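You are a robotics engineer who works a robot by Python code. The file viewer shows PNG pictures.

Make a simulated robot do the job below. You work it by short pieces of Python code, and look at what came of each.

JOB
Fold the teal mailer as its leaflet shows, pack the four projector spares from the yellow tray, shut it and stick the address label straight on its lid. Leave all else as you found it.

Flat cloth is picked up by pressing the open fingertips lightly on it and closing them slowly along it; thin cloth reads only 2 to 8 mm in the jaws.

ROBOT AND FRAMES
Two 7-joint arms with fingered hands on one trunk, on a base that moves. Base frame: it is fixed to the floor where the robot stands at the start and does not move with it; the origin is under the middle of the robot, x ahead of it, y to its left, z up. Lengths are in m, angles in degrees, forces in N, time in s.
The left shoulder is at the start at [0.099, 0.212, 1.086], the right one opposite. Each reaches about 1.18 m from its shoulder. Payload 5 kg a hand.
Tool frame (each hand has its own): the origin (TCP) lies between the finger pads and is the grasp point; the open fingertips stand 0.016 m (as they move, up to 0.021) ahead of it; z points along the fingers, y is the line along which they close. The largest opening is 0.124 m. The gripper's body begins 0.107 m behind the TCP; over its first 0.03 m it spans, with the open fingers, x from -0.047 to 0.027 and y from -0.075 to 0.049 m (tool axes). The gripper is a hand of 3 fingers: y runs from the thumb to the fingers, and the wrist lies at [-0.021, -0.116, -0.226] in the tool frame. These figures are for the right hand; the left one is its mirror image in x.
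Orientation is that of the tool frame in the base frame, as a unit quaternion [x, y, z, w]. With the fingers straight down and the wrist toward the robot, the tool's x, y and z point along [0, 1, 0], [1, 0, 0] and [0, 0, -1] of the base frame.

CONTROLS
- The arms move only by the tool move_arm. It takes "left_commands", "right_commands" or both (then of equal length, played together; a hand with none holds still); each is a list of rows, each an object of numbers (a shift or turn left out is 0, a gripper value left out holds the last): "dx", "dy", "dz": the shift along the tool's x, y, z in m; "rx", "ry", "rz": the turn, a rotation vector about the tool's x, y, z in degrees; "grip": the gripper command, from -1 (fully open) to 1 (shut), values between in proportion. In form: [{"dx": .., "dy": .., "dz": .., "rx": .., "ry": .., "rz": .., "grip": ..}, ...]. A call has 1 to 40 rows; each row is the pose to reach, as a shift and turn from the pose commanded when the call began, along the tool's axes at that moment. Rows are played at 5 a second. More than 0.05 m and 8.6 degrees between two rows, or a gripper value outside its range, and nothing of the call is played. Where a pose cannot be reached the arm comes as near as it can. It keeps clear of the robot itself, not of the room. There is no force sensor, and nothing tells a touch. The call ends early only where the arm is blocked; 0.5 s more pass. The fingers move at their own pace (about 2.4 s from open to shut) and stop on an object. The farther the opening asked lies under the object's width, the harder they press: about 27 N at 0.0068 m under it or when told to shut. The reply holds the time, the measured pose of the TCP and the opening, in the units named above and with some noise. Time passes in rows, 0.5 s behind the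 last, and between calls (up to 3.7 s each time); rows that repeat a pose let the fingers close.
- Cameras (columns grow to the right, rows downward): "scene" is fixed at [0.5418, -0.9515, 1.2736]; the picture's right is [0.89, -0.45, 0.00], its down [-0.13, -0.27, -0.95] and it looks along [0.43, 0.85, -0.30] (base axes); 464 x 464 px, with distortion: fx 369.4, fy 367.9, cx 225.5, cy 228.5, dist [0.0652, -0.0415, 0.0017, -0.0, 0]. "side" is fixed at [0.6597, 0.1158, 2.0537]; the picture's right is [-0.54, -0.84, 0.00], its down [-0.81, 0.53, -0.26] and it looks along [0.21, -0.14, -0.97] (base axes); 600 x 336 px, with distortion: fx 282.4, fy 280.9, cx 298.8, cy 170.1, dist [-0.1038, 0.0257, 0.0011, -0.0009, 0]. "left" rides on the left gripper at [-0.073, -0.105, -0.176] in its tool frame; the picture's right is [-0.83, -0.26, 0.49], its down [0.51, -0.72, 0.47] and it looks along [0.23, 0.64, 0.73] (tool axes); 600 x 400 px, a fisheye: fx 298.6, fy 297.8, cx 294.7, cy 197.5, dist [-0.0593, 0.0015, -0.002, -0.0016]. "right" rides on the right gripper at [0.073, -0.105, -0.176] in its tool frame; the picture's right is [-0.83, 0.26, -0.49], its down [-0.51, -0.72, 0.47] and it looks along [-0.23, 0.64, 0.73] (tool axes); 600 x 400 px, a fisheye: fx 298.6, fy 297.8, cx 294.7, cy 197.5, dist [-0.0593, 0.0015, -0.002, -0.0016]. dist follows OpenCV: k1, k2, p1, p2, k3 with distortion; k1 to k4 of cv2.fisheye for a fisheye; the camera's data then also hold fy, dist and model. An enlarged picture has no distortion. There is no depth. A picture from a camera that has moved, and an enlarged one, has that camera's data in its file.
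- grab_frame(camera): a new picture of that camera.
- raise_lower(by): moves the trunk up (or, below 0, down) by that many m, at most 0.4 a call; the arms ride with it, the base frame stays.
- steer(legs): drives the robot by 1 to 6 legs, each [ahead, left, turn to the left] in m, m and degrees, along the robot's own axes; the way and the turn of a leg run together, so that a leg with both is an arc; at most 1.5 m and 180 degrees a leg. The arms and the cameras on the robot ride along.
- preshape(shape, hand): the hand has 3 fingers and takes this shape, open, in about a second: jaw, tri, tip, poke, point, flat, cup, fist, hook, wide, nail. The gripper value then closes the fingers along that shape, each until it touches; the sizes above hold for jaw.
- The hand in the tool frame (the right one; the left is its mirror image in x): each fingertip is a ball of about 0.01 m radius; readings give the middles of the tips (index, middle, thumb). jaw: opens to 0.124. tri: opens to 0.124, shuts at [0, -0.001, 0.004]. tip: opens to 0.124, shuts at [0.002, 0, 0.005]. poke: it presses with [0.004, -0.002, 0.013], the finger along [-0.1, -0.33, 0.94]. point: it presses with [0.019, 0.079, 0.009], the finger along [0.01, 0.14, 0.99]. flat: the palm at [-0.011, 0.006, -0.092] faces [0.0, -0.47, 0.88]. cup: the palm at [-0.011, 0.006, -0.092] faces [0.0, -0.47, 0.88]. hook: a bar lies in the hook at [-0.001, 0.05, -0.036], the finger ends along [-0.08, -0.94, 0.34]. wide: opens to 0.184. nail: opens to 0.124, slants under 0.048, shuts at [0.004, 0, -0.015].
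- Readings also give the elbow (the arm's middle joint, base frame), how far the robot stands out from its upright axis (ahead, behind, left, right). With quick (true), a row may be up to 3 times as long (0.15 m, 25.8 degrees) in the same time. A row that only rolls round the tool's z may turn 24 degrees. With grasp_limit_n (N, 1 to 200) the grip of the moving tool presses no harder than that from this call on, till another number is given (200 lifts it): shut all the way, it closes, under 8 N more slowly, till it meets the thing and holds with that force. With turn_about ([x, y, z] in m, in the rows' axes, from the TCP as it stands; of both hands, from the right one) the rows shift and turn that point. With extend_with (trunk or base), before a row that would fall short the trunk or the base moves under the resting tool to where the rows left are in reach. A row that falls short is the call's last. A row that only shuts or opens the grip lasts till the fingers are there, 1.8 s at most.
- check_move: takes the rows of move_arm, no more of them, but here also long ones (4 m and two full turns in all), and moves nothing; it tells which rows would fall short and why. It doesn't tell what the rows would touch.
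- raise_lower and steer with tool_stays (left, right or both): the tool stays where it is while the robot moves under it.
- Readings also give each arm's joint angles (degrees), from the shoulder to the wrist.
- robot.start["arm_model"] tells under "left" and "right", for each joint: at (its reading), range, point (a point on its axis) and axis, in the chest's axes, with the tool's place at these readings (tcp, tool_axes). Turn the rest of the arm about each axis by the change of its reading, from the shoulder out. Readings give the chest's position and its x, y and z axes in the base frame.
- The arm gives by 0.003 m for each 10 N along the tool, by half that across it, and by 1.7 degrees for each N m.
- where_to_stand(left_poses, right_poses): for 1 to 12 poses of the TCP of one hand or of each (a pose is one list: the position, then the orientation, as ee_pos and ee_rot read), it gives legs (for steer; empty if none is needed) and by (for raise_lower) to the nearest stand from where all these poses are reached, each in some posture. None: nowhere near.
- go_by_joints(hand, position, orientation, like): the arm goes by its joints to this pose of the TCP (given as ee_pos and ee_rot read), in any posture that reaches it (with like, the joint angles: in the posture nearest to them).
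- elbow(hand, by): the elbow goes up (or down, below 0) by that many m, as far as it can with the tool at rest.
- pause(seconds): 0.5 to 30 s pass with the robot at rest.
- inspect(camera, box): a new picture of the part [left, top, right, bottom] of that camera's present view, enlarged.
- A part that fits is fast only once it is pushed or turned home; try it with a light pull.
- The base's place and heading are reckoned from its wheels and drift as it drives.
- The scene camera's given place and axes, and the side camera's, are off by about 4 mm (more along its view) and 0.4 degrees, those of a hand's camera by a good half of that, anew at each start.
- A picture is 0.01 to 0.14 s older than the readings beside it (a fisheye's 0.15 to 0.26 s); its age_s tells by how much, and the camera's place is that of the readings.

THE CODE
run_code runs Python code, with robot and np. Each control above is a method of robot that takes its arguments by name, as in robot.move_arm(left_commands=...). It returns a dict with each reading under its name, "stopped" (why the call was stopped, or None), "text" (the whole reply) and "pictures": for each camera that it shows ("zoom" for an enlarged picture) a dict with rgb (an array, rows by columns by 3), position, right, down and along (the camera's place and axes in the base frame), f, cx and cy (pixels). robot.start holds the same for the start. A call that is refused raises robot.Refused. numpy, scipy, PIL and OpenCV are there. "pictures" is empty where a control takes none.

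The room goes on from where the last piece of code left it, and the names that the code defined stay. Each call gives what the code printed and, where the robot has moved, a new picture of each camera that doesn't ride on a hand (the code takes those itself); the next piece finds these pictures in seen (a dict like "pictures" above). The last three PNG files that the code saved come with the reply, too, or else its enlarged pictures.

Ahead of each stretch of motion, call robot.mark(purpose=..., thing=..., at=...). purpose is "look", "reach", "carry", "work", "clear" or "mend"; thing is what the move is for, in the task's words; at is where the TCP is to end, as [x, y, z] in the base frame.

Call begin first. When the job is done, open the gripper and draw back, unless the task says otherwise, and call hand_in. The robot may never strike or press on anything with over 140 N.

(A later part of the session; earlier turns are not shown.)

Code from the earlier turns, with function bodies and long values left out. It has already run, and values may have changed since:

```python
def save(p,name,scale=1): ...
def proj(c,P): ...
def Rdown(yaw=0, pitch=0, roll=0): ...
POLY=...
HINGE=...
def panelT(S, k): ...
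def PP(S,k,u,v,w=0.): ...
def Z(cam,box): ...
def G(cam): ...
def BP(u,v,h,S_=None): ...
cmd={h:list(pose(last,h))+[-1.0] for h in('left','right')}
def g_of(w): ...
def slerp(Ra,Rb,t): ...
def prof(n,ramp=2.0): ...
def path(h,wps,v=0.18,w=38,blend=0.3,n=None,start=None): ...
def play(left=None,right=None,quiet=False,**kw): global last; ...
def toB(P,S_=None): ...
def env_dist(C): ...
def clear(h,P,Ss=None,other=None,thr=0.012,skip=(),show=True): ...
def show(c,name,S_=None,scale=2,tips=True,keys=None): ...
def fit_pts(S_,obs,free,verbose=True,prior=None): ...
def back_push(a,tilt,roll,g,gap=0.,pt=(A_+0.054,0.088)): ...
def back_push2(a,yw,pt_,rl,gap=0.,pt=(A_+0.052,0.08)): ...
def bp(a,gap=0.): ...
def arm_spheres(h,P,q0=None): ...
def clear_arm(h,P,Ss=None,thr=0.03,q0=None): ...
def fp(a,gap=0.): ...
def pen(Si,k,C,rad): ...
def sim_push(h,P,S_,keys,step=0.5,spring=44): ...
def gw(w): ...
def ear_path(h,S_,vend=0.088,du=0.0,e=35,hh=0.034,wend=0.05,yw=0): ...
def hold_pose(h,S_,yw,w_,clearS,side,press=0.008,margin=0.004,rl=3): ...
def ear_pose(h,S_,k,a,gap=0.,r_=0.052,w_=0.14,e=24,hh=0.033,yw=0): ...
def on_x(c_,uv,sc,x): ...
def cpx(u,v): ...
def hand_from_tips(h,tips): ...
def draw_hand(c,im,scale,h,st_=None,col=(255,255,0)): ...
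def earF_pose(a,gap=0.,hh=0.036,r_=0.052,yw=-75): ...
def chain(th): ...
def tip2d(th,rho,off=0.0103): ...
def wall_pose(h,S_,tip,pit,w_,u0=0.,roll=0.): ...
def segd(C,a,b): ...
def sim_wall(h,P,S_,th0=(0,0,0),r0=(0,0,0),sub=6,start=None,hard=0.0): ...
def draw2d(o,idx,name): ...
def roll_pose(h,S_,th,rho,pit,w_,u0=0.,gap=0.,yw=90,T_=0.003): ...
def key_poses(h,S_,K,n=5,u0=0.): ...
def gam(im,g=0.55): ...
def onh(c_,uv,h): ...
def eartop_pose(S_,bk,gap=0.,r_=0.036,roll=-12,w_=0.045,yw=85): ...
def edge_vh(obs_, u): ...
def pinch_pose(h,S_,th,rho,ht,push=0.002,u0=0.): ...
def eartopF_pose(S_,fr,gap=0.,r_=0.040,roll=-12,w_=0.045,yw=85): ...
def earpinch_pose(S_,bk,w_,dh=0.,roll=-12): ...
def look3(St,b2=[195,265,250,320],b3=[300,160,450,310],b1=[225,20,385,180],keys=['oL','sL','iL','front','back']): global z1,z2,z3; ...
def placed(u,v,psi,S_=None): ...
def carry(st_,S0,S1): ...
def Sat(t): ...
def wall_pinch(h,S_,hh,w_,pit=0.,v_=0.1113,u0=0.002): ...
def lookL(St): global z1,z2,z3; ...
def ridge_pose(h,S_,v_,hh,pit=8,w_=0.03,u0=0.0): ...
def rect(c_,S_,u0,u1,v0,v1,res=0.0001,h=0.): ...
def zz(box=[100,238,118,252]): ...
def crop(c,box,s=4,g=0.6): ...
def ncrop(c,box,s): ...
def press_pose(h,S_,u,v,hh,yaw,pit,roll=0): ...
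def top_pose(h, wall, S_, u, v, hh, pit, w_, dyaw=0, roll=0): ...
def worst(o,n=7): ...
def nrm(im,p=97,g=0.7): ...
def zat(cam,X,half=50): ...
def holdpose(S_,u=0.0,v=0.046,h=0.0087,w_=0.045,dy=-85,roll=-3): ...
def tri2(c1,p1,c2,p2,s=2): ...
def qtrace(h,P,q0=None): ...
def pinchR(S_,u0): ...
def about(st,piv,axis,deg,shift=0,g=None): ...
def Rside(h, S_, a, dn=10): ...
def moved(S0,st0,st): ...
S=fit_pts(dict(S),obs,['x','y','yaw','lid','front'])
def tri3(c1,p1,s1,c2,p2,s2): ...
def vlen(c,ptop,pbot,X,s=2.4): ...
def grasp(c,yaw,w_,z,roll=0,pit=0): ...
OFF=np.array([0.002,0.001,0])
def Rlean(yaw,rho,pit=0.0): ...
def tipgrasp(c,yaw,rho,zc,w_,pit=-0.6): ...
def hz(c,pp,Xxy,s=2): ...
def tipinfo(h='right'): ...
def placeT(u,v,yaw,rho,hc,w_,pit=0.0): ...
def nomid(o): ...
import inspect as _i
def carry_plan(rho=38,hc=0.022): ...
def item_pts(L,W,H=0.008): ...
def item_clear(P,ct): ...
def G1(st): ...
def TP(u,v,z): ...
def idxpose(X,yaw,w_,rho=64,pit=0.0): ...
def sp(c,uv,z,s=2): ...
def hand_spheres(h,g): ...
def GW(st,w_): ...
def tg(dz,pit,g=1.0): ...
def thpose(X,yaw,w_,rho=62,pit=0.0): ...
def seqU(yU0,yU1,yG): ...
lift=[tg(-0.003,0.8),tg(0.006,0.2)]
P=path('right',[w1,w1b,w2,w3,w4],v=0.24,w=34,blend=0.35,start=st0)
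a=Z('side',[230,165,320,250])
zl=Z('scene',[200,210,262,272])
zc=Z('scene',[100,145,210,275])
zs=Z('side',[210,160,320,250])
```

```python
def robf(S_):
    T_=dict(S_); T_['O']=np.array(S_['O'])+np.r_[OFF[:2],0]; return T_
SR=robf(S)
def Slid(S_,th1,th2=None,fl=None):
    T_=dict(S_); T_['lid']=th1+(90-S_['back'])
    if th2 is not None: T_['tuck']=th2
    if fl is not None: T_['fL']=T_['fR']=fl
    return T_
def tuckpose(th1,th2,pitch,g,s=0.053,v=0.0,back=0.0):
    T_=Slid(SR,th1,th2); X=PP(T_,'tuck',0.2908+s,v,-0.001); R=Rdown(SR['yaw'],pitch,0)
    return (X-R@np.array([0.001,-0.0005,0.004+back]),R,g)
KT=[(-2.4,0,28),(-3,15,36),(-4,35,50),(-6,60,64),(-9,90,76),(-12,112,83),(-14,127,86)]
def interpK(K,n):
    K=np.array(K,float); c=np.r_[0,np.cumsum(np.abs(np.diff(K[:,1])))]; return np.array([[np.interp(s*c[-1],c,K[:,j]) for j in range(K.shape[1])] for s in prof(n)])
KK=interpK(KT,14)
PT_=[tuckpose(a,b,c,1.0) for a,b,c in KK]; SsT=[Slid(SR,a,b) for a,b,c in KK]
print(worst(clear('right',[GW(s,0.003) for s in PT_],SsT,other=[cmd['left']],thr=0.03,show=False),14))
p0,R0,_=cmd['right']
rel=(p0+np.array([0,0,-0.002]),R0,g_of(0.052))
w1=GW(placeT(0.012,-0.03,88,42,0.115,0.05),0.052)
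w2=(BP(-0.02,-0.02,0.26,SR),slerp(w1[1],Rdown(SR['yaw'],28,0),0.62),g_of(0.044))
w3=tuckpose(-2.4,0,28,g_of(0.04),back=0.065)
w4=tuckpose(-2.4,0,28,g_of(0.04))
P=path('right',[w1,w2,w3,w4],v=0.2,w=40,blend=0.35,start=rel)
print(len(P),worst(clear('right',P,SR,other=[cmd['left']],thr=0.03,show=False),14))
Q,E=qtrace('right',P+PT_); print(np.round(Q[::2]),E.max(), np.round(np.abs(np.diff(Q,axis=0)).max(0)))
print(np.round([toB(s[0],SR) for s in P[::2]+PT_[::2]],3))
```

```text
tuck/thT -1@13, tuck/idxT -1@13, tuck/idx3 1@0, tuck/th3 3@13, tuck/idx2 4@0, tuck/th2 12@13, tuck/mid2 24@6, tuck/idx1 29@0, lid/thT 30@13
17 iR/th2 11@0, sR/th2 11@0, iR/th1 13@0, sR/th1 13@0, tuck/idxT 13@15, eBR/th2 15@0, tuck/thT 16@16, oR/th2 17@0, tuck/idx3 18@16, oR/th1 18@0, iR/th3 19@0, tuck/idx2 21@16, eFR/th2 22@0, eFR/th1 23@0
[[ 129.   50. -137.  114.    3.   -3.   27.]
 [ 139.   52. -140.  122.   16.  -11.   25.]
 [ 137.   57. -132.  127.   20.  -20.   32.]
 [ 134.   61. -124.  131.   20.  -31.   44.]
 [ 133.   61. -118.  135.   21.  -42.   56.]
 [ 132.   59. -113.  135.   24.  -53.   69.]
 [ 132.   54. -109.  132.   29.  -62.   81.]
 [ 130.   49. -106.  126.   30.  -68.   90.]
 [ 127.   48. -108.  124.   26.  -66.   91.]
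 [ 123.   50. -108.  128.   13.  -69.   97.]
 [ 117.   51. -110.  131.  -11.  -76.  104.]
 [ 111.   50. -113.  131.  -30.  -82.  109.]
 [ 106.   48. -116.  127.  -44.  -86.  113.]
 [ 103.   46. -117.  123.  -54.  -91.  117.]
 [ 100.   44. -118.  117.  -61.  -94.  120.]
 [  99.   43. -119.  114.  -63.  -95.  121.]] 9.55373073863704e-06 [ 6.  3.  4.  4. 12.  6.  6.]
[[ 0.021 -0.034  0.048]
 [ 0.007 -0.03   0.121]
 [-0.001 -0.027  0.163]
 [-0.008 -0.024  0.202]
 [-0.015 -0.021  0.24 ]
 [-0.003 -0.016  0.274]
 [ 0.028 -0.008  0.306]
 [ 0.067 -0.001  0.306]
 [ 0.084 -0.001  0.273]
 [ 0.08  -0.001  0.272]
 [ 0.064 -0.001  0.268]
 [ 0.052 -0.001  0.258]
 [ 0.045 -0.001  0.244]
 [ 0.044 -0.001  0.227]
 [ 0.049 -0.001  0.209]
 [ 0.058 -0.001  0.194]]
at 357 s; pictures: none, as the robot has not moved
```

```python
robot.mark(purpose='clear',thing='fuse pack in the mailer',at=[float(x) for x in w1[0]])
play(right=[rel],grasp_limit_n=12); tipinfo()
robot.mark(purpose='reach',thing='front tuck of the mailer lid',at=[float(x) for x in w4[0]])
play(right=P); T=tipinfo()
print(toB(T[0],SR),toB(T[2],SR))
a=Z('side',[210,160,320,250]); save(a,'a.png',2)
zc=Z('scene',[100,125,230,275]); save(zc,'b.png',2)
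rc=G('right'); save(gam(rc['rgb'],0.6),'c.png',2)
```

```text
t 358.1 rows 1
right pos [0.8445 0.1059 0.8849] err mm [1.6 0.8 3. ] deg [ 0.3  0.  -0.1] w 0.0437 q [125.9, 50.5, -135.5, 111.8, 1.6, -1.0, 27.1] 
   tips [[0.0007, 0.031, 0.0047], [-0.0127, -0.0044, -0.0611], [0.0, -0.0316, 0.0024]]
tips [0.8416 0.1369 0.8811] [0.8517 0.0751 0.883 ] dist 0.0626
t 362.0 rows 17
right pos [0.8994 0.1464 1.1267] err mm [-0.4  1.9  1.4] deg [-0.   0.1 -0.2] w 0.0405 q [127.3, 47.8, -108.1, 123.8, 26.2, -66.1, 91.9] 
   tips [[0.0012, 0.0305, 0.0049], [-0.0131, -0.0044, -0.057], [-0.0004, -0.0312, 0.0043]]
tips [0.9284 0.1502 1.1367] [0.874  0.1437 1.1083] dist 0.0617
[0.1133 0.0021 0.2839] [0.0585 0.0006 0.2555]
at 362 s; pictures: scene, side, a.png, b.png, c.png
```

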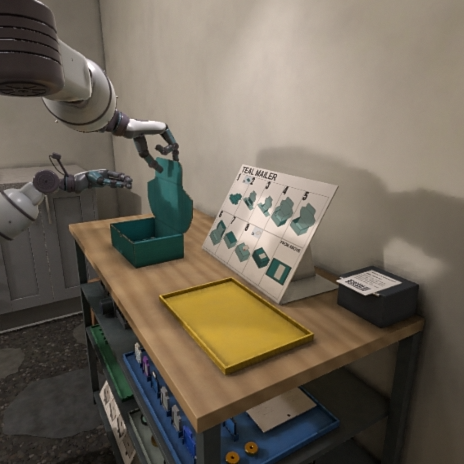

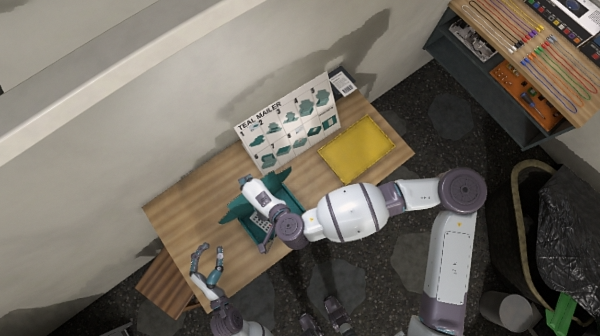

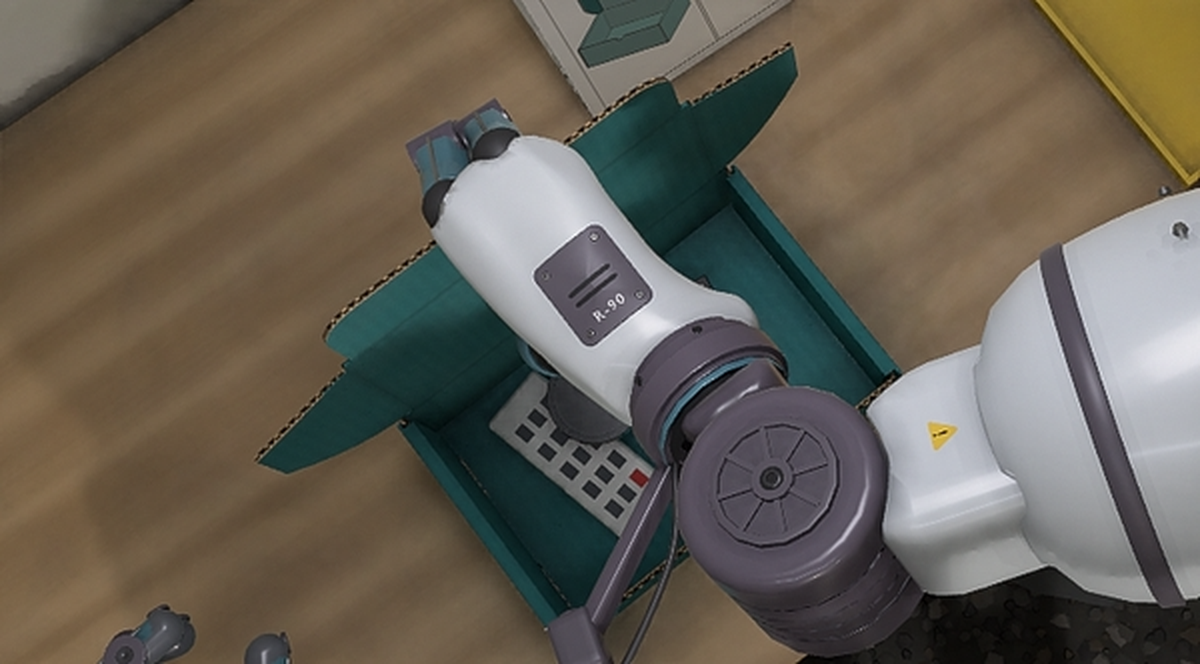

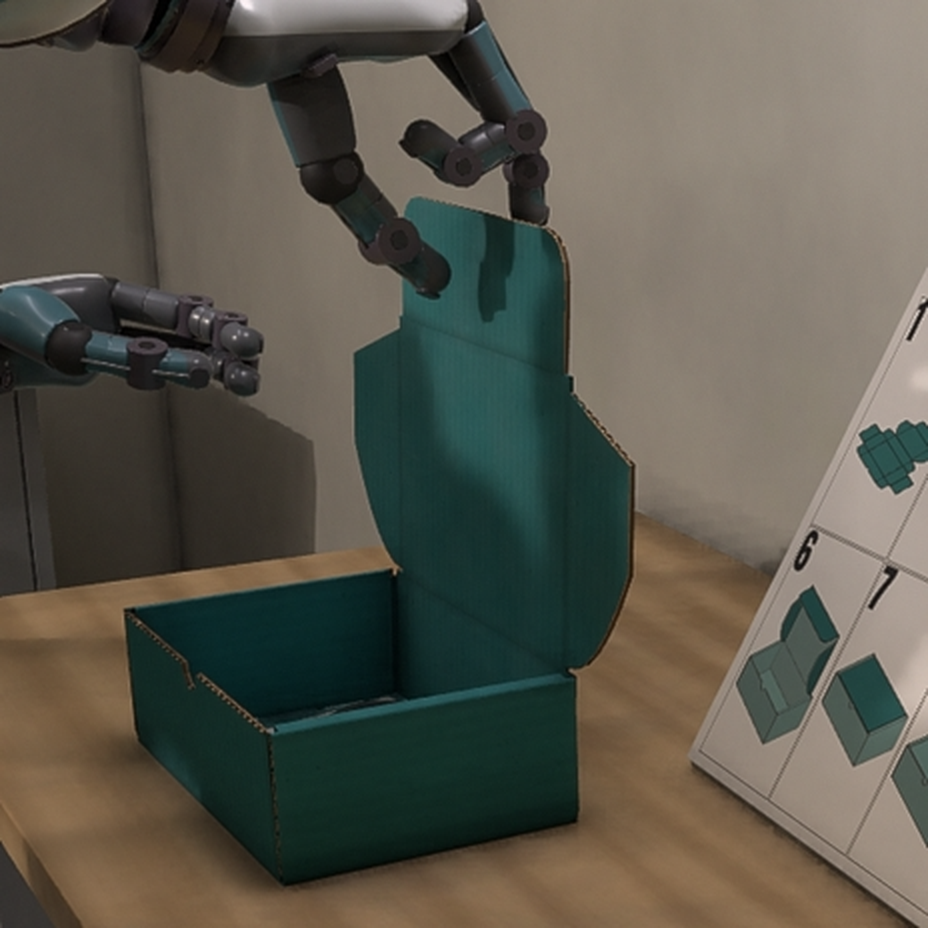

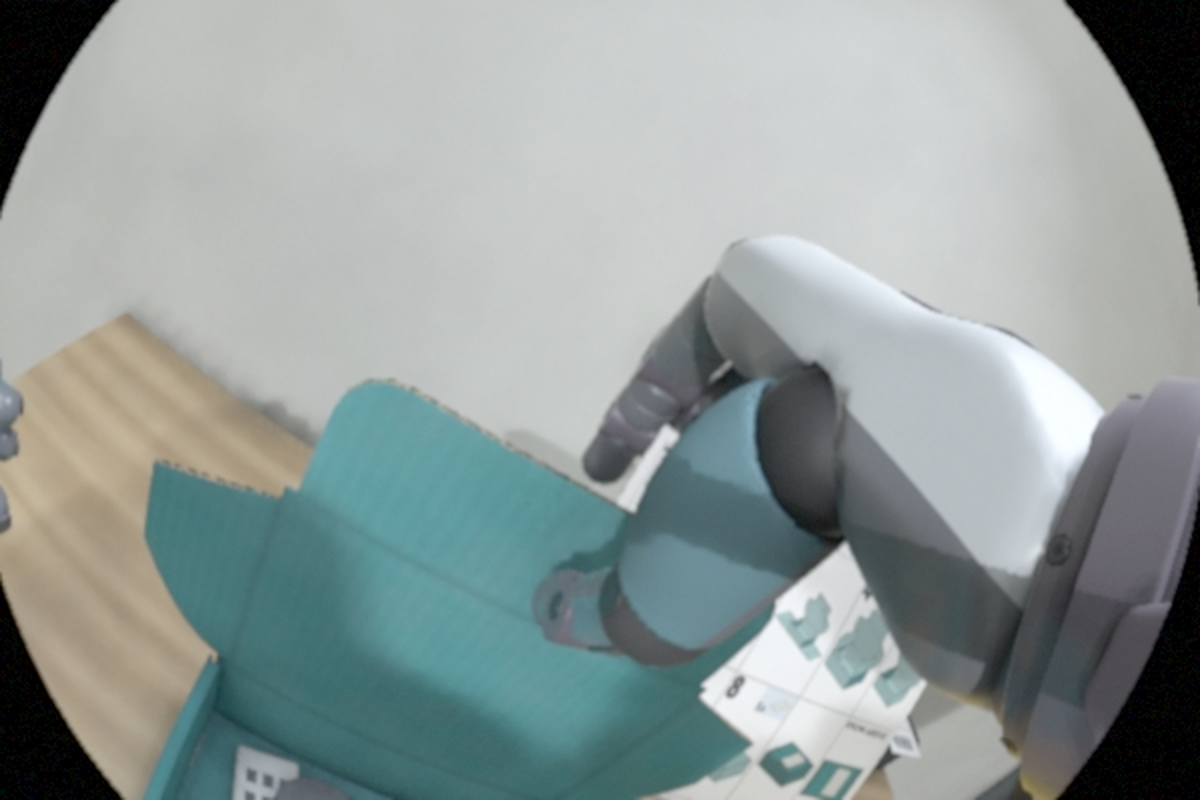

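```python
robot.mark(purpose='work',thing='front tuck of the mailer lid (fold it in)',at=[float(x) for x in PT_[-1][0]])
play(right=[tuckpose(-2.4,0,28,1.0,s=0.052)],grasp_limit_n=10); T=tipinfo()
print(toB(T[0],SR),toB(T[2],SR))
zc=Z('scene',[100,125,230,275]); show(zc,'b.png',S,2,tips=False,keys=['lid','tuck','back','oR'])
zr=Z('right',[150,170,420,400]); save(gam(zr['rgb'],0.7),'c.png',2)
```

```text
t 362.6 rows 1
right pos [0.8995 0.1444 1.124 ] err mm [-0.3 -0.1 -0.3] deg [-0.   0.1 -0.2] w 0.0316 q [127.2, 47.9, -108.1, 123.8, 26.0, -66.1, 91.9] 
   tips [[0.0013, 0.0266, 0.0048], [-0.0131, -0.0044, -0.057], [0.0001, -0.0257, 0.0039]]
tips [0.925  0.148  1.1322] [0.8787 0.1426 1.1085] dist 0.0523
[0.1097 0.0002 0.2794] [ 0.0631 -0.0009  0.2557]
at 363 s; pictures: scene, side, b.png, c.png
```

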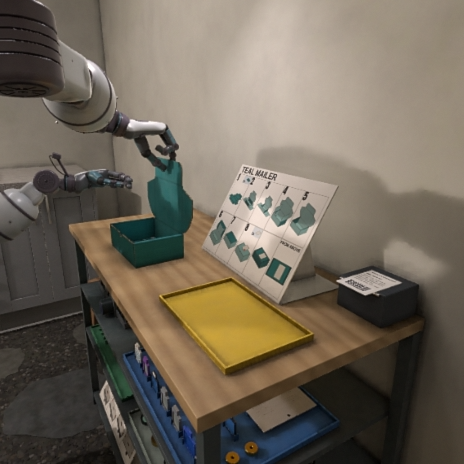

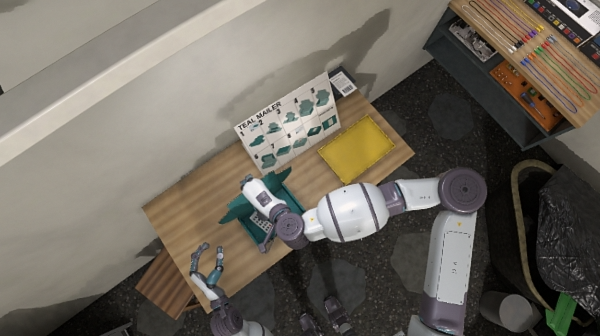

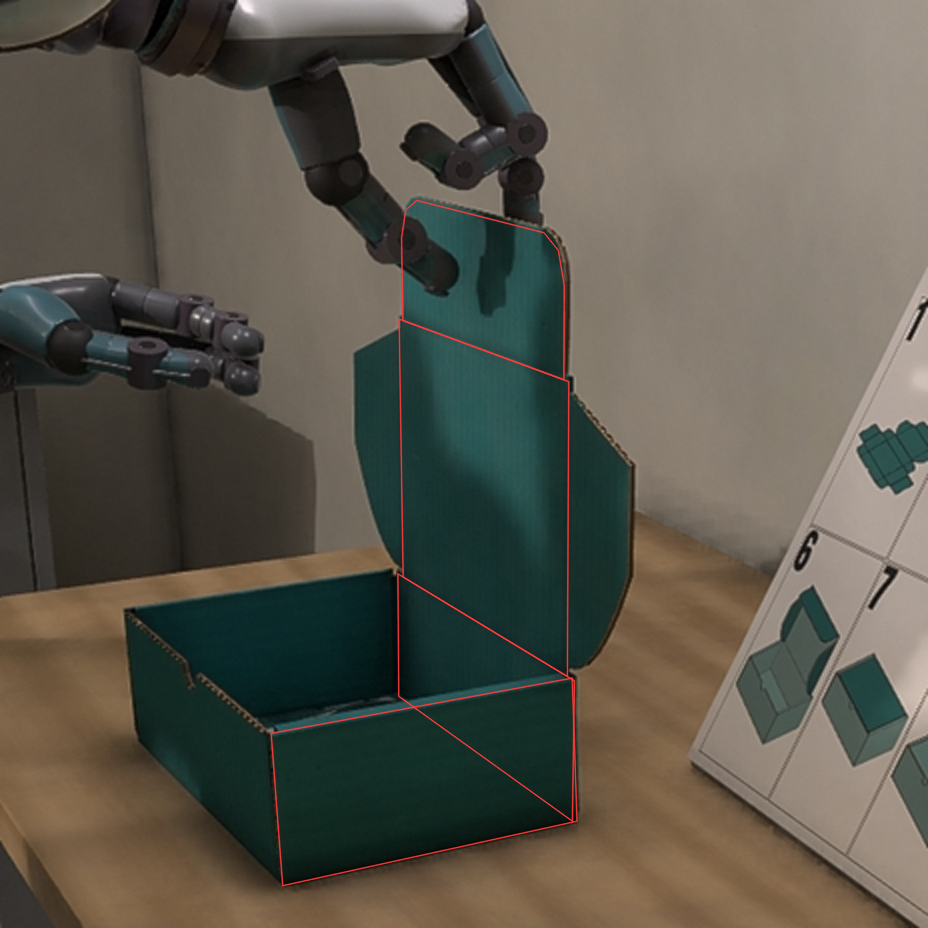

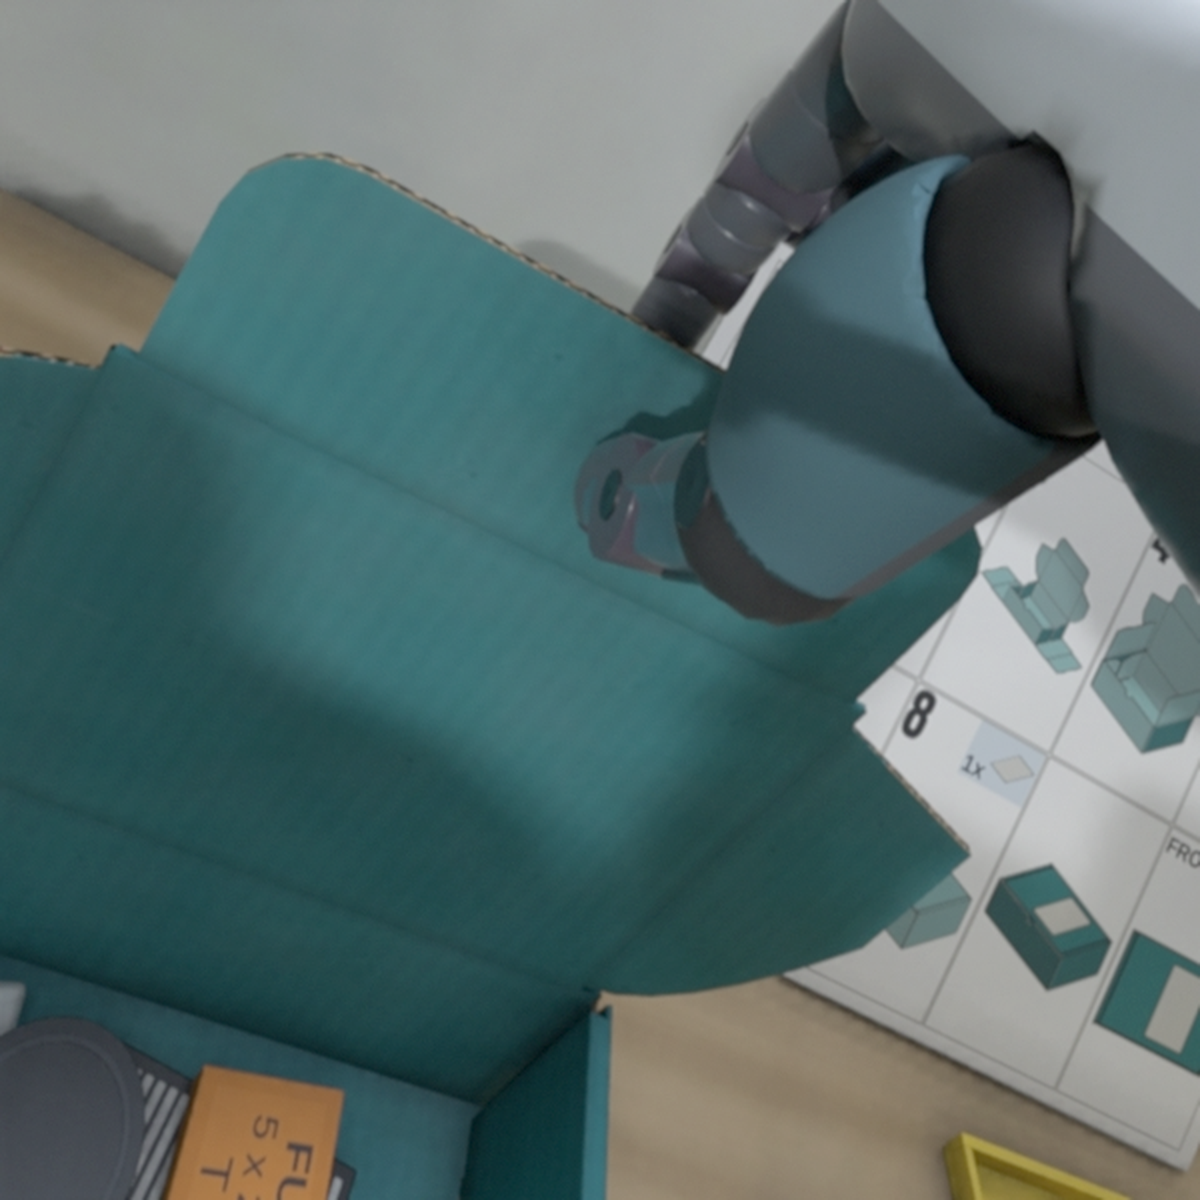

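```python
play(right=[tuple(cmd['right'])]*2); T=tipinfo()
print(toB(T[0],SR),toB(T[2],SR))
zc=Z('scene',[100,125,230,275]); show(zc,'b.png',S,2,tips=False,keys=['lid','tuck','back','oR'])
```

```text
t 364.3 rows 2
right pos [0.8996 0.1444 1.1237] err mm [-0.2 -0.1 -0.6] deg [-0.   0.1 -0.2] w 0.0025 q [127.2, 47.9, -108.1, 123.8, 26.2, -66.1, 91.9] 
   tips [[0.0025, 0.0091, 0.0057], [-0.0135, -0.0044, -0.0636], [0.0001, -0.0114, 0.0034]]
tips [0.91   0.1478 1.1229] [0.8911 0.1437 1.1154] dist 0.0208
[0.0948 0.0014 0.2701] [ 0.0756 -0.0009  0.2626]
at 364 s; pictures: scene, side, b.png
```

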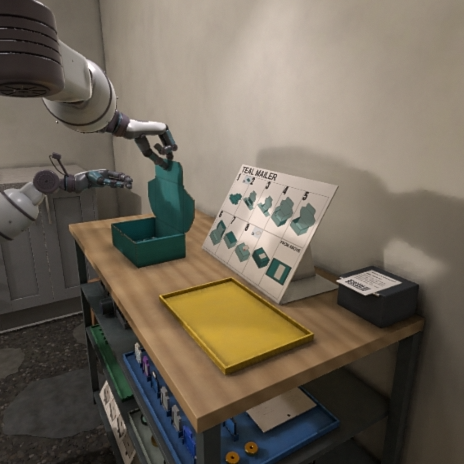

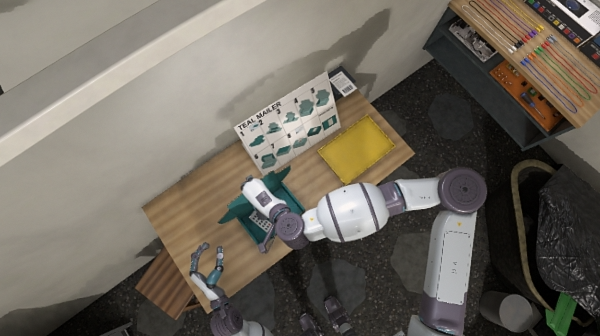

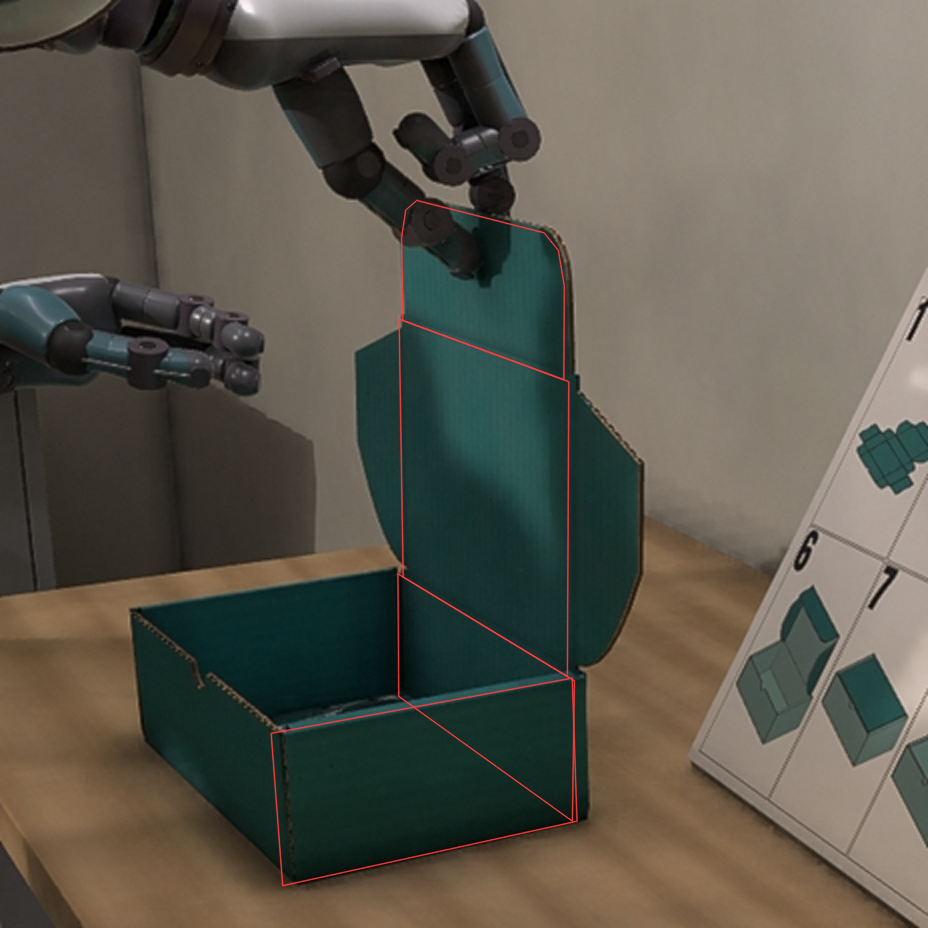

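```python
zc=Z('scene',[100,125,230,275]); save(zc,'b.png',2)
zs=Z('side',[210,160,320,250]); show(zs,'a.png',S,2,tips=False,keys=['lid','tuck','fL','fR','back','oR','oL','front'])
for k in ['oR','oL','sR','iR','base']: print(k,np.round(np.array(POLY[k]),4).tolist())
```

```text
oR [[-0.0748, -0.1146], [-0.0748, -0.1888], [0.0748, -0.1888], [0.0748, -0.1146]]
oL [[-0.0748, 0.1146], [-0.0748, 0.1888], [0.0748, 0.1888], [0.0748, 0.1146]]
sR [[-0.0712, -0.1888], [-0.0711, -0.1953], [0.0711, -0.1953], [0.0712, -0.1888]]
iR [[-0.0711, -0.1953], [-0.0678, -0.2654], [0.0678, -0.2654], [0.0711, -0.1953]]
base [[-0.0738, 0.1146], [0.0738, 0.1146], [0.0738, -0.1146], [-0.0738, -0.1146]]
at 364 s; pictures: b.png, a.png
```

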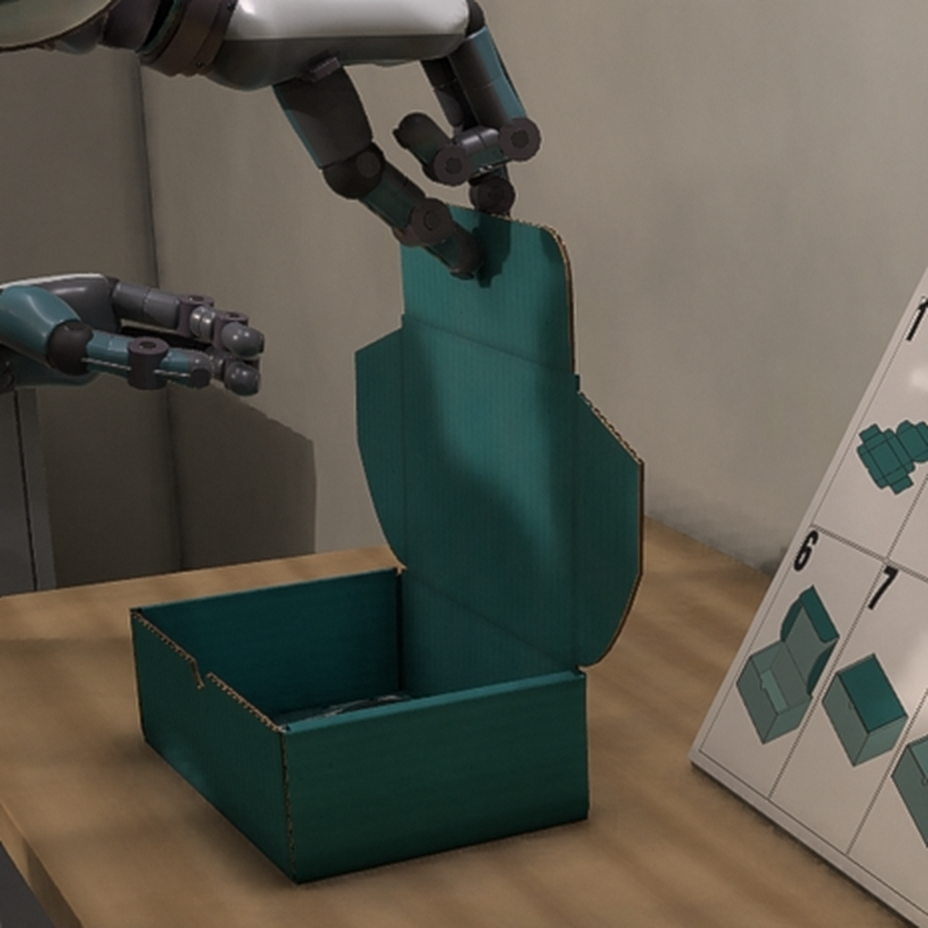

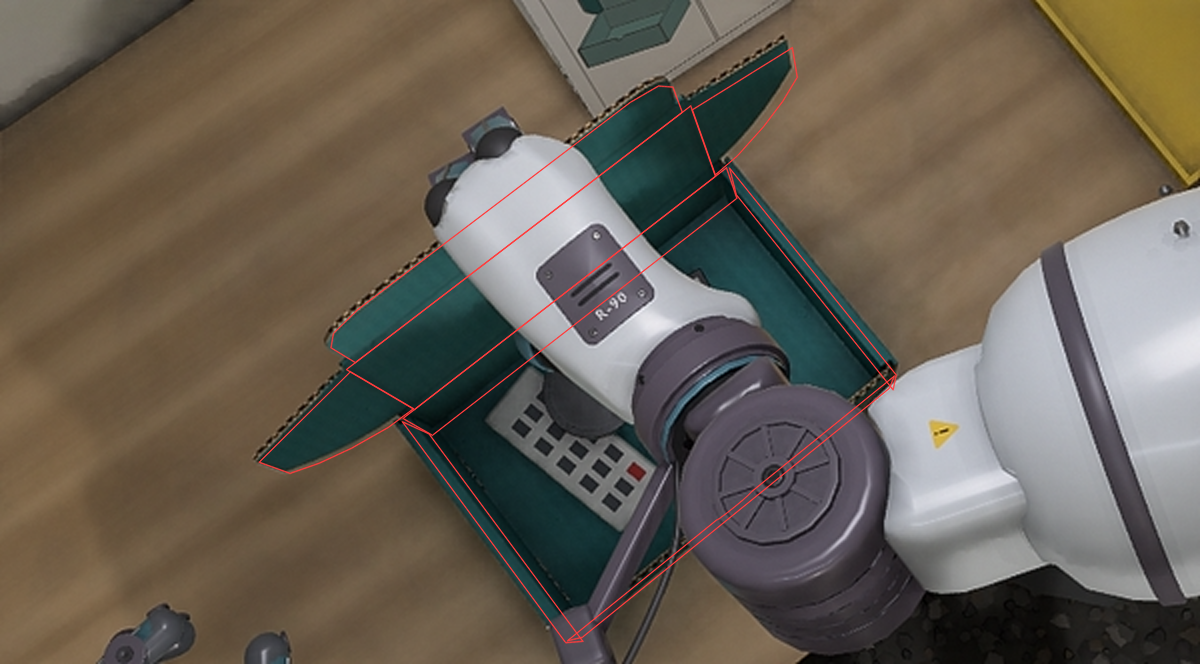

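```python
def pxi(c,X,s=2):
    uv=np.array(proj(c,X)).ravel(); return (uv+0.5)*s-0.5
def dobs(c,S_,k,pt,d): return (c,2,tuple(pxi(c,PP(S_,k,*pt))+np.array(d)),k,pt)
obs=[dobs(zc,S,'base',(-0.0738,-0.1146,0),(14,-2)),dobs(zc,S,'base',(0.0738,-0.1146,0),(11,-3)),dobs(zc,S,'oL',(-0.0748,0.1888,0),(6,0)),
     dobs(zc,S,'lid',(0.2908,-0.1047,0),(7,-2)),dobs(zc,S,'lid',(0.2908,0.1047,0),(1,-3)),dobs(zc,S,'tuck',(0.335,-0.0994,0),(2,0)),
     dobs(zs,S,'oL',(0.0748,0.1888,0),(-3,-4)),dobs(zs,S,'oR',(0.0748,-0.1888,0),(-6,-8)),dobs(zs,S,'fR',(0.2618,-0.1675,0),(-5,-7)),dobs(zs,S,'fL',(0.2618,0.1675,0),(-1,-2))]
S2=fit_pts(S,obs,['x','y','yaw','lid','tuck'])
S=S2; SR=robf(S)
mid=(T[0]+T[2])/2; Rt,tt_=panelT(SR,'tuck'); print('pinch on tuck',(mid-tt_)@Rt-np.array([0.2908,0,0]), toB(mid,SR))
```

```text
{'x': 0.8182, 'y': 0.1361, 'yaw': 6.0, 'lid': 1.4, 'tuck': 2.4} res mm [0.4 0.4 0.4 0.5 1.6 0.1 0.2 0.1 0.4 0.5]
pinch on tuck [ 0.0505  0.0002 -0.0013] [0.0808 0.0002 0.2663]
at 364 s; pictures: none, as the robot has not moved
```

```python
def tuckpose(th1,th2,pitch,g,s=0.0505,v=0.0,back=0.0,dz=0.0):
    T_=Slid(SR,th1,th2); X=PP(T_,'tuck',0.2908+s,v,-0.001); R=Rdown(SR['yaw'],pitch,0)
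    return (X-R@np.array([0.0013,-0.0011,0.0046+back])+np.array([0,0,dz]),R,g)
print(tuckpose(-1.5,2.4,28,1)[0]-cmd['right'][0])
K1=[(-2.5,9,31),(-4,19,37),(-5,31,45),(-5.5,43,53),(-6,52,59),(-6,55,61)]
P=[tuckpose(a,b,c,1.0,dz=-0.001) for a,b,c in K1]
play(right=P); T=tipinfo()
zc=Z('scene',[100,125,230,275]); show(zc,'b.png',Slid(S,-6,55),2,tips=False,keys=['lid','tuck','back','oR'])
```

```text
[-0.0006 -0.0004 -0.0006]
t 366.0 rows 6
right pos [0.8689 0.1407 1.1087] err mm [-2.2 -0.4  5.5] deg [ 0.1 -0.2  0.1] w 0.0036 q [111.2, 50.7, -112.2, 130.3, -29.0, -79.6, 109.2] 
   tips [[0.0032, 0.0118, 0.0052], [-0.0131, -0.0027, -0.0721], [-0.0006, -0.0064, 0.0025]]
tips [0.8787 0.145  1.1165] [0.8681 0.14   1.1019] dist 0.0188
at 366 s; pictures: scene, side, b.png
```

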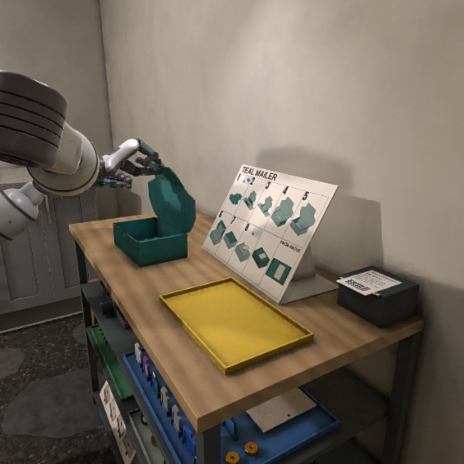

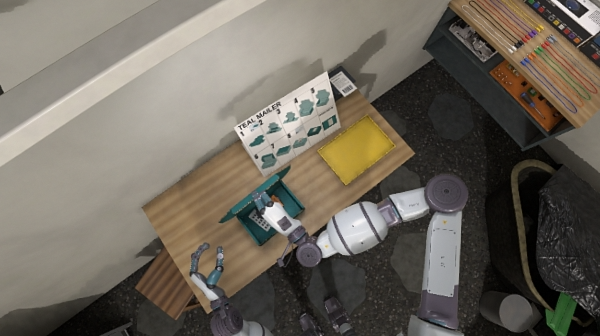

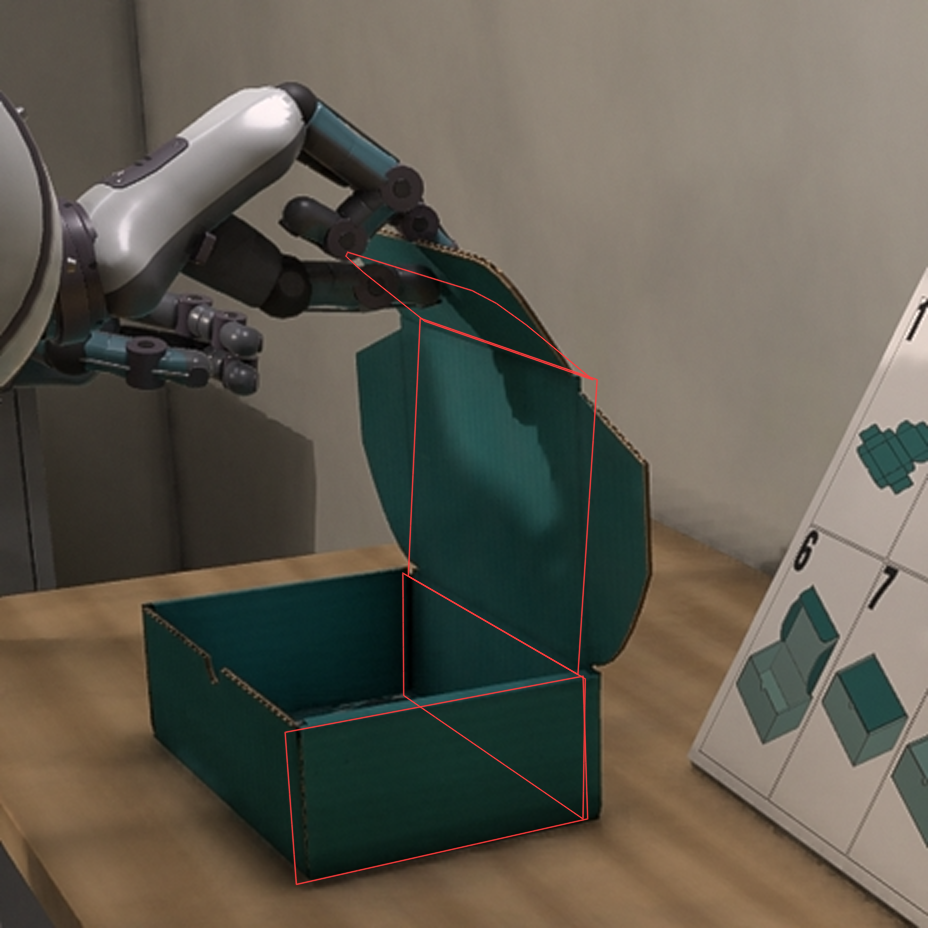

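```python
save(zc,'b.png',2)
zs=Z('side',[210,160,320,250]); save(zs,'a.png',2)
```

```text
at 366 s; pictures: b.png, a.png
```

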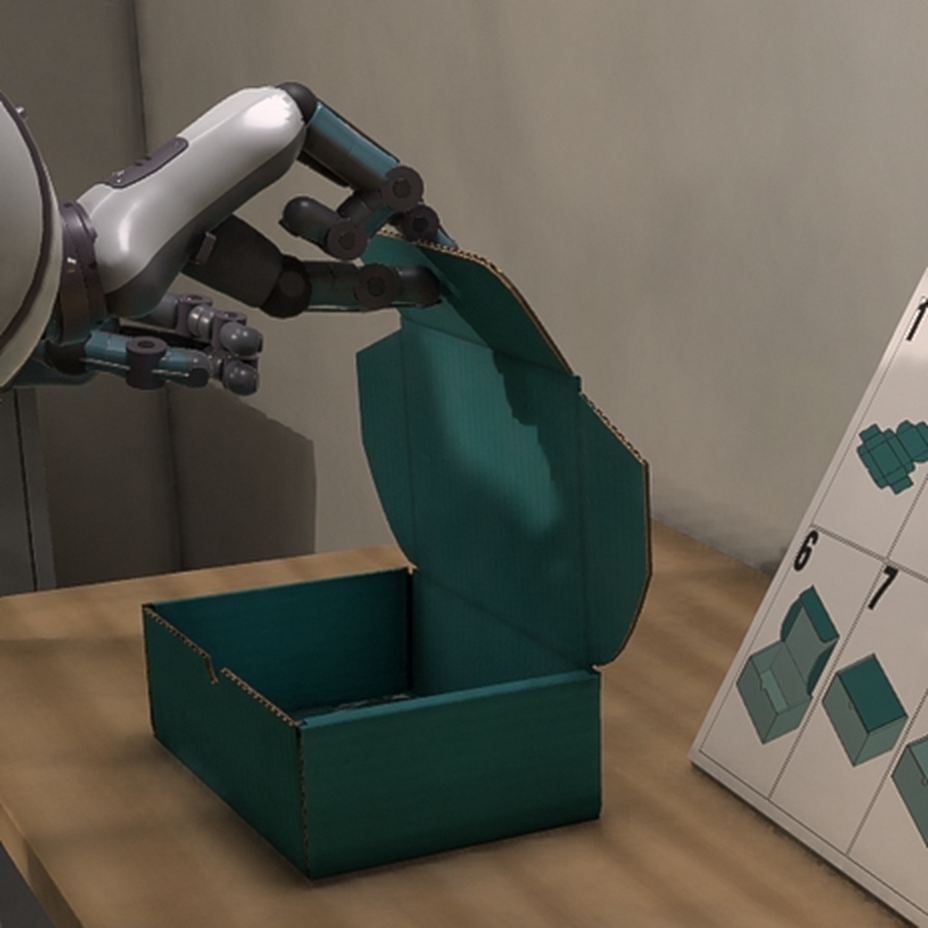

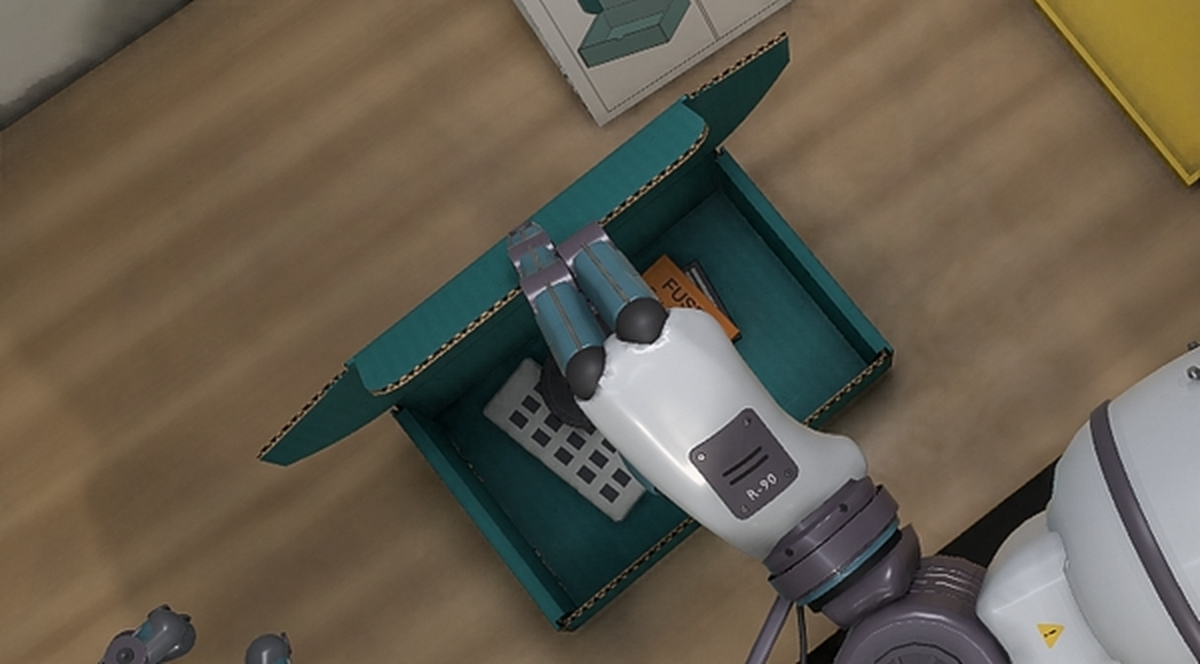

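```python
obs=[(zc,2,(311,879),'base',(-0.0758,-0.1166,-0.002)),(zc,2,(601,818),'base',(0.0758,-0.1166,-0.002)),(zc,2,(581,376),'lid',(0.2908,-0.1047,-0.002)),(zc,2,(648,463),'fR',(0.2618,-0.1675,-0.002)),(zc,2,(357,353),'fL',(0.2618,0.1675,0)),
 (zs,2,(559,631),'oL',(-0.0748,0.1888,-0.002)),(zs,2,(893,351),'oR',(-0.0748,-0.1888,-0.002)),(zs,2,(390,409),'oL',(0.0748,0.1888,-0.002)),(zs,2,(722,148),'oR',(0.0748,-0.1888,-0.002)),
 (zs,2,(786,34),'fR',(0.2618,-0.1675,-0.001)),(zs,2,(260,458),'fL',(0.2618,0.1675,-0.001)),(zs,2,(684,96),'lid',(0.2908,-0.1047,-0.002)),(zs,2,(347,363),'lid',(0.2908,0.1047,-0.002)),
 (zs,2,(699,143),'tuck',(0.357,-0.0775,-0.001)),(zs,2,(399,383),'tuck',(0.357,0.0775,-0.001)),(zc,2,(470,254),'tuck',(0.357,-0.0775,-0.001))]
S=fit_pts(dict(S,tuck=40),obs,['x','y','yaw','lid','tuck','fL','fR']); SR=robf(S)
show(zc,'b.png',S,2,tips=True,keys=['lid','tuck','back','oR','fR','fL'])
mid=(T[0]+T[2])/2; Rt,tt_=panelT(SR,'tuck'); print('pinch on tuck',(mid-tt_)@Rt-np.array([0.2908,0,0]), toB(mid,SR), [np.round((t_-tt_)@Rt-np.array([0.2908,0,0]),4) for t_ in (T[0],T[2])])
```

```text
{'x': 0.8238, 'y': 0.1351, 'yaw': 6.2, 'lid': 3.7, 'tuck': 32.8, 'fL': 2.0, 'fR': -0.7} res mm [ 4.   1.7  2.1  1.2  1.2  1.7  1.4  1.6  0.5  0.7  0.6  0.9  0.8 12.2  8.2  4.7]
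pinch on tuck [ 0.0489  0.0013 -0.0007] [0.048  0.0013 0.2564] [array([ 0.0519,  0.0031, -0.0094]), array([ 0.0458, -0.0006,  0.008 ])]
at 366 s; pictures: b.png
```

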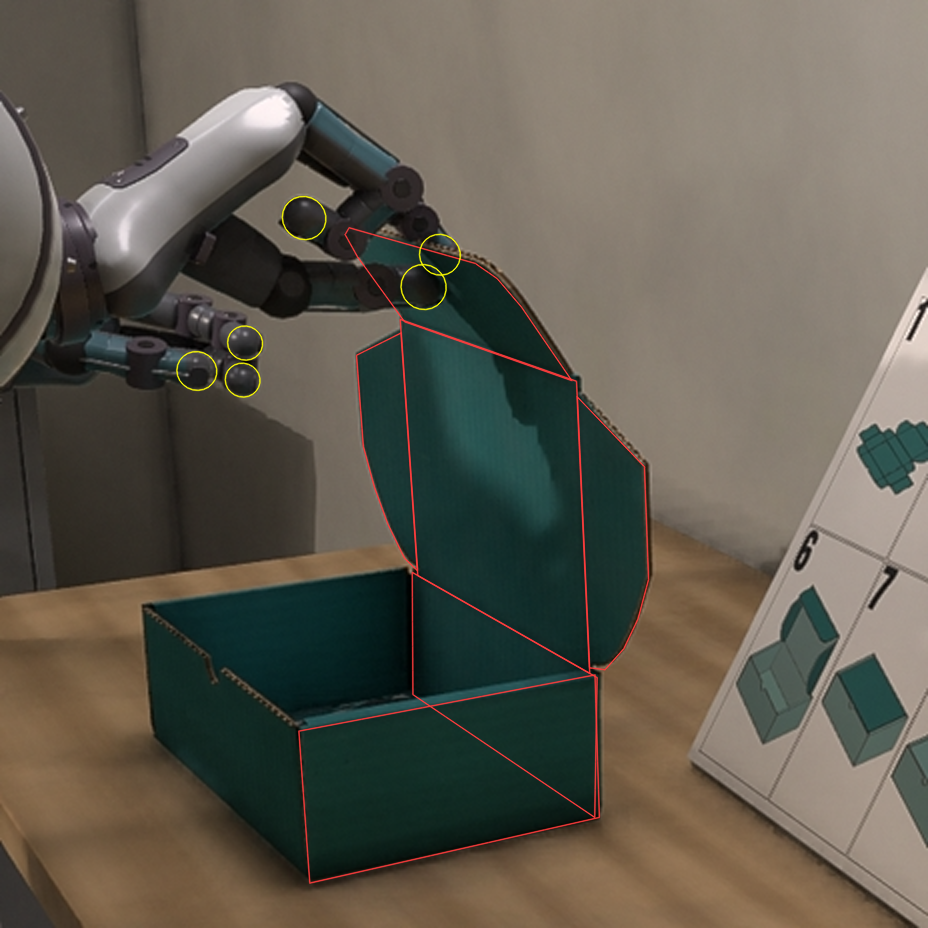

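```python
def th1_for(th2,u_t=0.087,s=0.049):
    from scipy.optimize import brentq
    return brentq(lambda a: toB(PP(Slid(SR,a,th2),'tuck',0.2908+s,0,-0.001),SR)[0]-u_t,-45,20)
print(toB(cmd['right'][0]+cmd['right'][1]@np.array([0.0013,-0.0011,0.0046]),SR))
K2=[(-2.5,33,58,-0.009),(-6.5,33.5,54,-0.009),(-10.3,36,52,-0.009)]+[(th1_for(b),b,c,d) for b,c,d in [(44,54,-0.009),(54,58,-0.008),(65,63,-0.007),(76,68,-0.007),(87,73,-0.006),(97,77,-0.006),(106,80,-0.005),(111,81,-0.005),(112,81,-0.005)]]
P=[tuckpose(a,b,c,1.0,s=0.049,dz=d) for a,b,c,d in K2]; Ss=[Slid(SR,a,b) for a,b,c,d in K2]
print(np.round(K2,3)); print(np.round([toB(s[0],SR) for s in [cmd['right']]+P],4))
print(worst(clear('right',[GW(s,0.003) for s in P],Ss,other=[cmd['left']],thr=0.03,show=False),14))
Q,E=qtrace('right',P); print(np.round(Q[::2]),E.max())
pts=np.array([PP(Ss[-1],k,*q) for k in ['fR','lid'] for q in POLY[k]]); print({k:round(v.min(),3) for k,v in env_dist(pts).items()})
```

```text
[0.0491 0.0015 0.2472]
[[ -2.5    33.     58.     -0.009]
 [ -6.5    33.5    54.     -0.009]
 [-10.3    36.     52.     -0.009]
 [-13.698  44.     54.     -0.009]
 [-15.944  54.     58.     -0.008]
 [-18.222  65.     63.     -0.007]
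 [-20.237  76.     68.     -0.007]
 [-21.906  87.     73.     -0.006]
 [-23.041  97.     77.     -0.006]
 [-23.675 106.     80.     -0.005]
 [-23.839 111.     81.     -0.005]
 [-23.853 112.     81.     -0.005]]
[[ 0.0456  0.0002  0.2504]
 [ 0.0556 -0.0013  0.2524]
 [ 0.0685 -0.0013  0.2532]
 [ 0.0791 -0.0013  0.2524]
 [ 0.0839 -0.0013  0.2487]
 [ 0.0837 -0.0013  0.2443]
 [ 0.0834 -0.0013  0.2383]
 [ 0.0831 -0.0013  0.2303]
 [ 0.0829 -0.0013  0.2225]
 [ 0.0828 -0.0013  0.214 ]
 [ 0.0827 -0.0013  0.2072]
 [ 0.0826 -0.0013  0.2028]
 [ 0.0826 -0.0013  0.2019]]
tuck/idxT -5@6, tuck/idx2 -4@0, tuck/idx3 -3@0, tuck/thT 4@2, tuck/th3 12@11, tuck/mid2 17@3, tuck/idx1 17@2, tuck/th2 18@11, tuck/mid1 27@2, tuck/mid3 28@3, lid/thT 29@2
[[ 112.   51. -112.  129.  -24.  -77.  109.]
 [ 115.   50. -110.  127.  -15.  -72.  106.]
 [ 112.   49. -111.  125.  -24.  -75.  110.]
 [ 107.   47. -113.  122.  -40.  -80.  115.]
 [ 103.   45. -115.  117.  -52.  -85.  120.]
 [ 101.   44. -116.  114.  -57.  -88.  122.]] 2.1325585306779836e-06
{'table': np.float64(0.074), 'wall': np.float64(0.227), 'leaflet': np.float64(0.091), 'tray': np.float64(0.198)}
at 366 s; pictures: none, as the robot has not moved
```

```python
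play(right=P); T=tipinfo()
zc=Z('scene',[100,125,230,275]); show(zc,'b.png',Slid(S,K2[-1][0],K2[-1][1]),2,tips=False,keys=['lid','tuck','back','oR'])
zs=Z('side',[210,150,330,250]); save(zs,'a.png',2)
```

```text
t 368.7 rows 12
right pos [0.9069 0.143  1.0576] err mm [-1.2 -0.7  2.9] deg [-0.1 -0.4  0.3] w 0.0032 q [100.6, 44.2, -115.0, 114.2, -58.0, -87.3, 121.5] 
   tips [[0.0026, 0.0109, 0.0052], [-0.0131, -0.0027, -0.0721], [0.0005, -0.0092, 0.0027]]
tips [0.9133 0.1464 1.0676] [0.9081 0.1436 1.0481] dist 0.0204
at 369 s; pictures: scene, side, b.png, a.png
```

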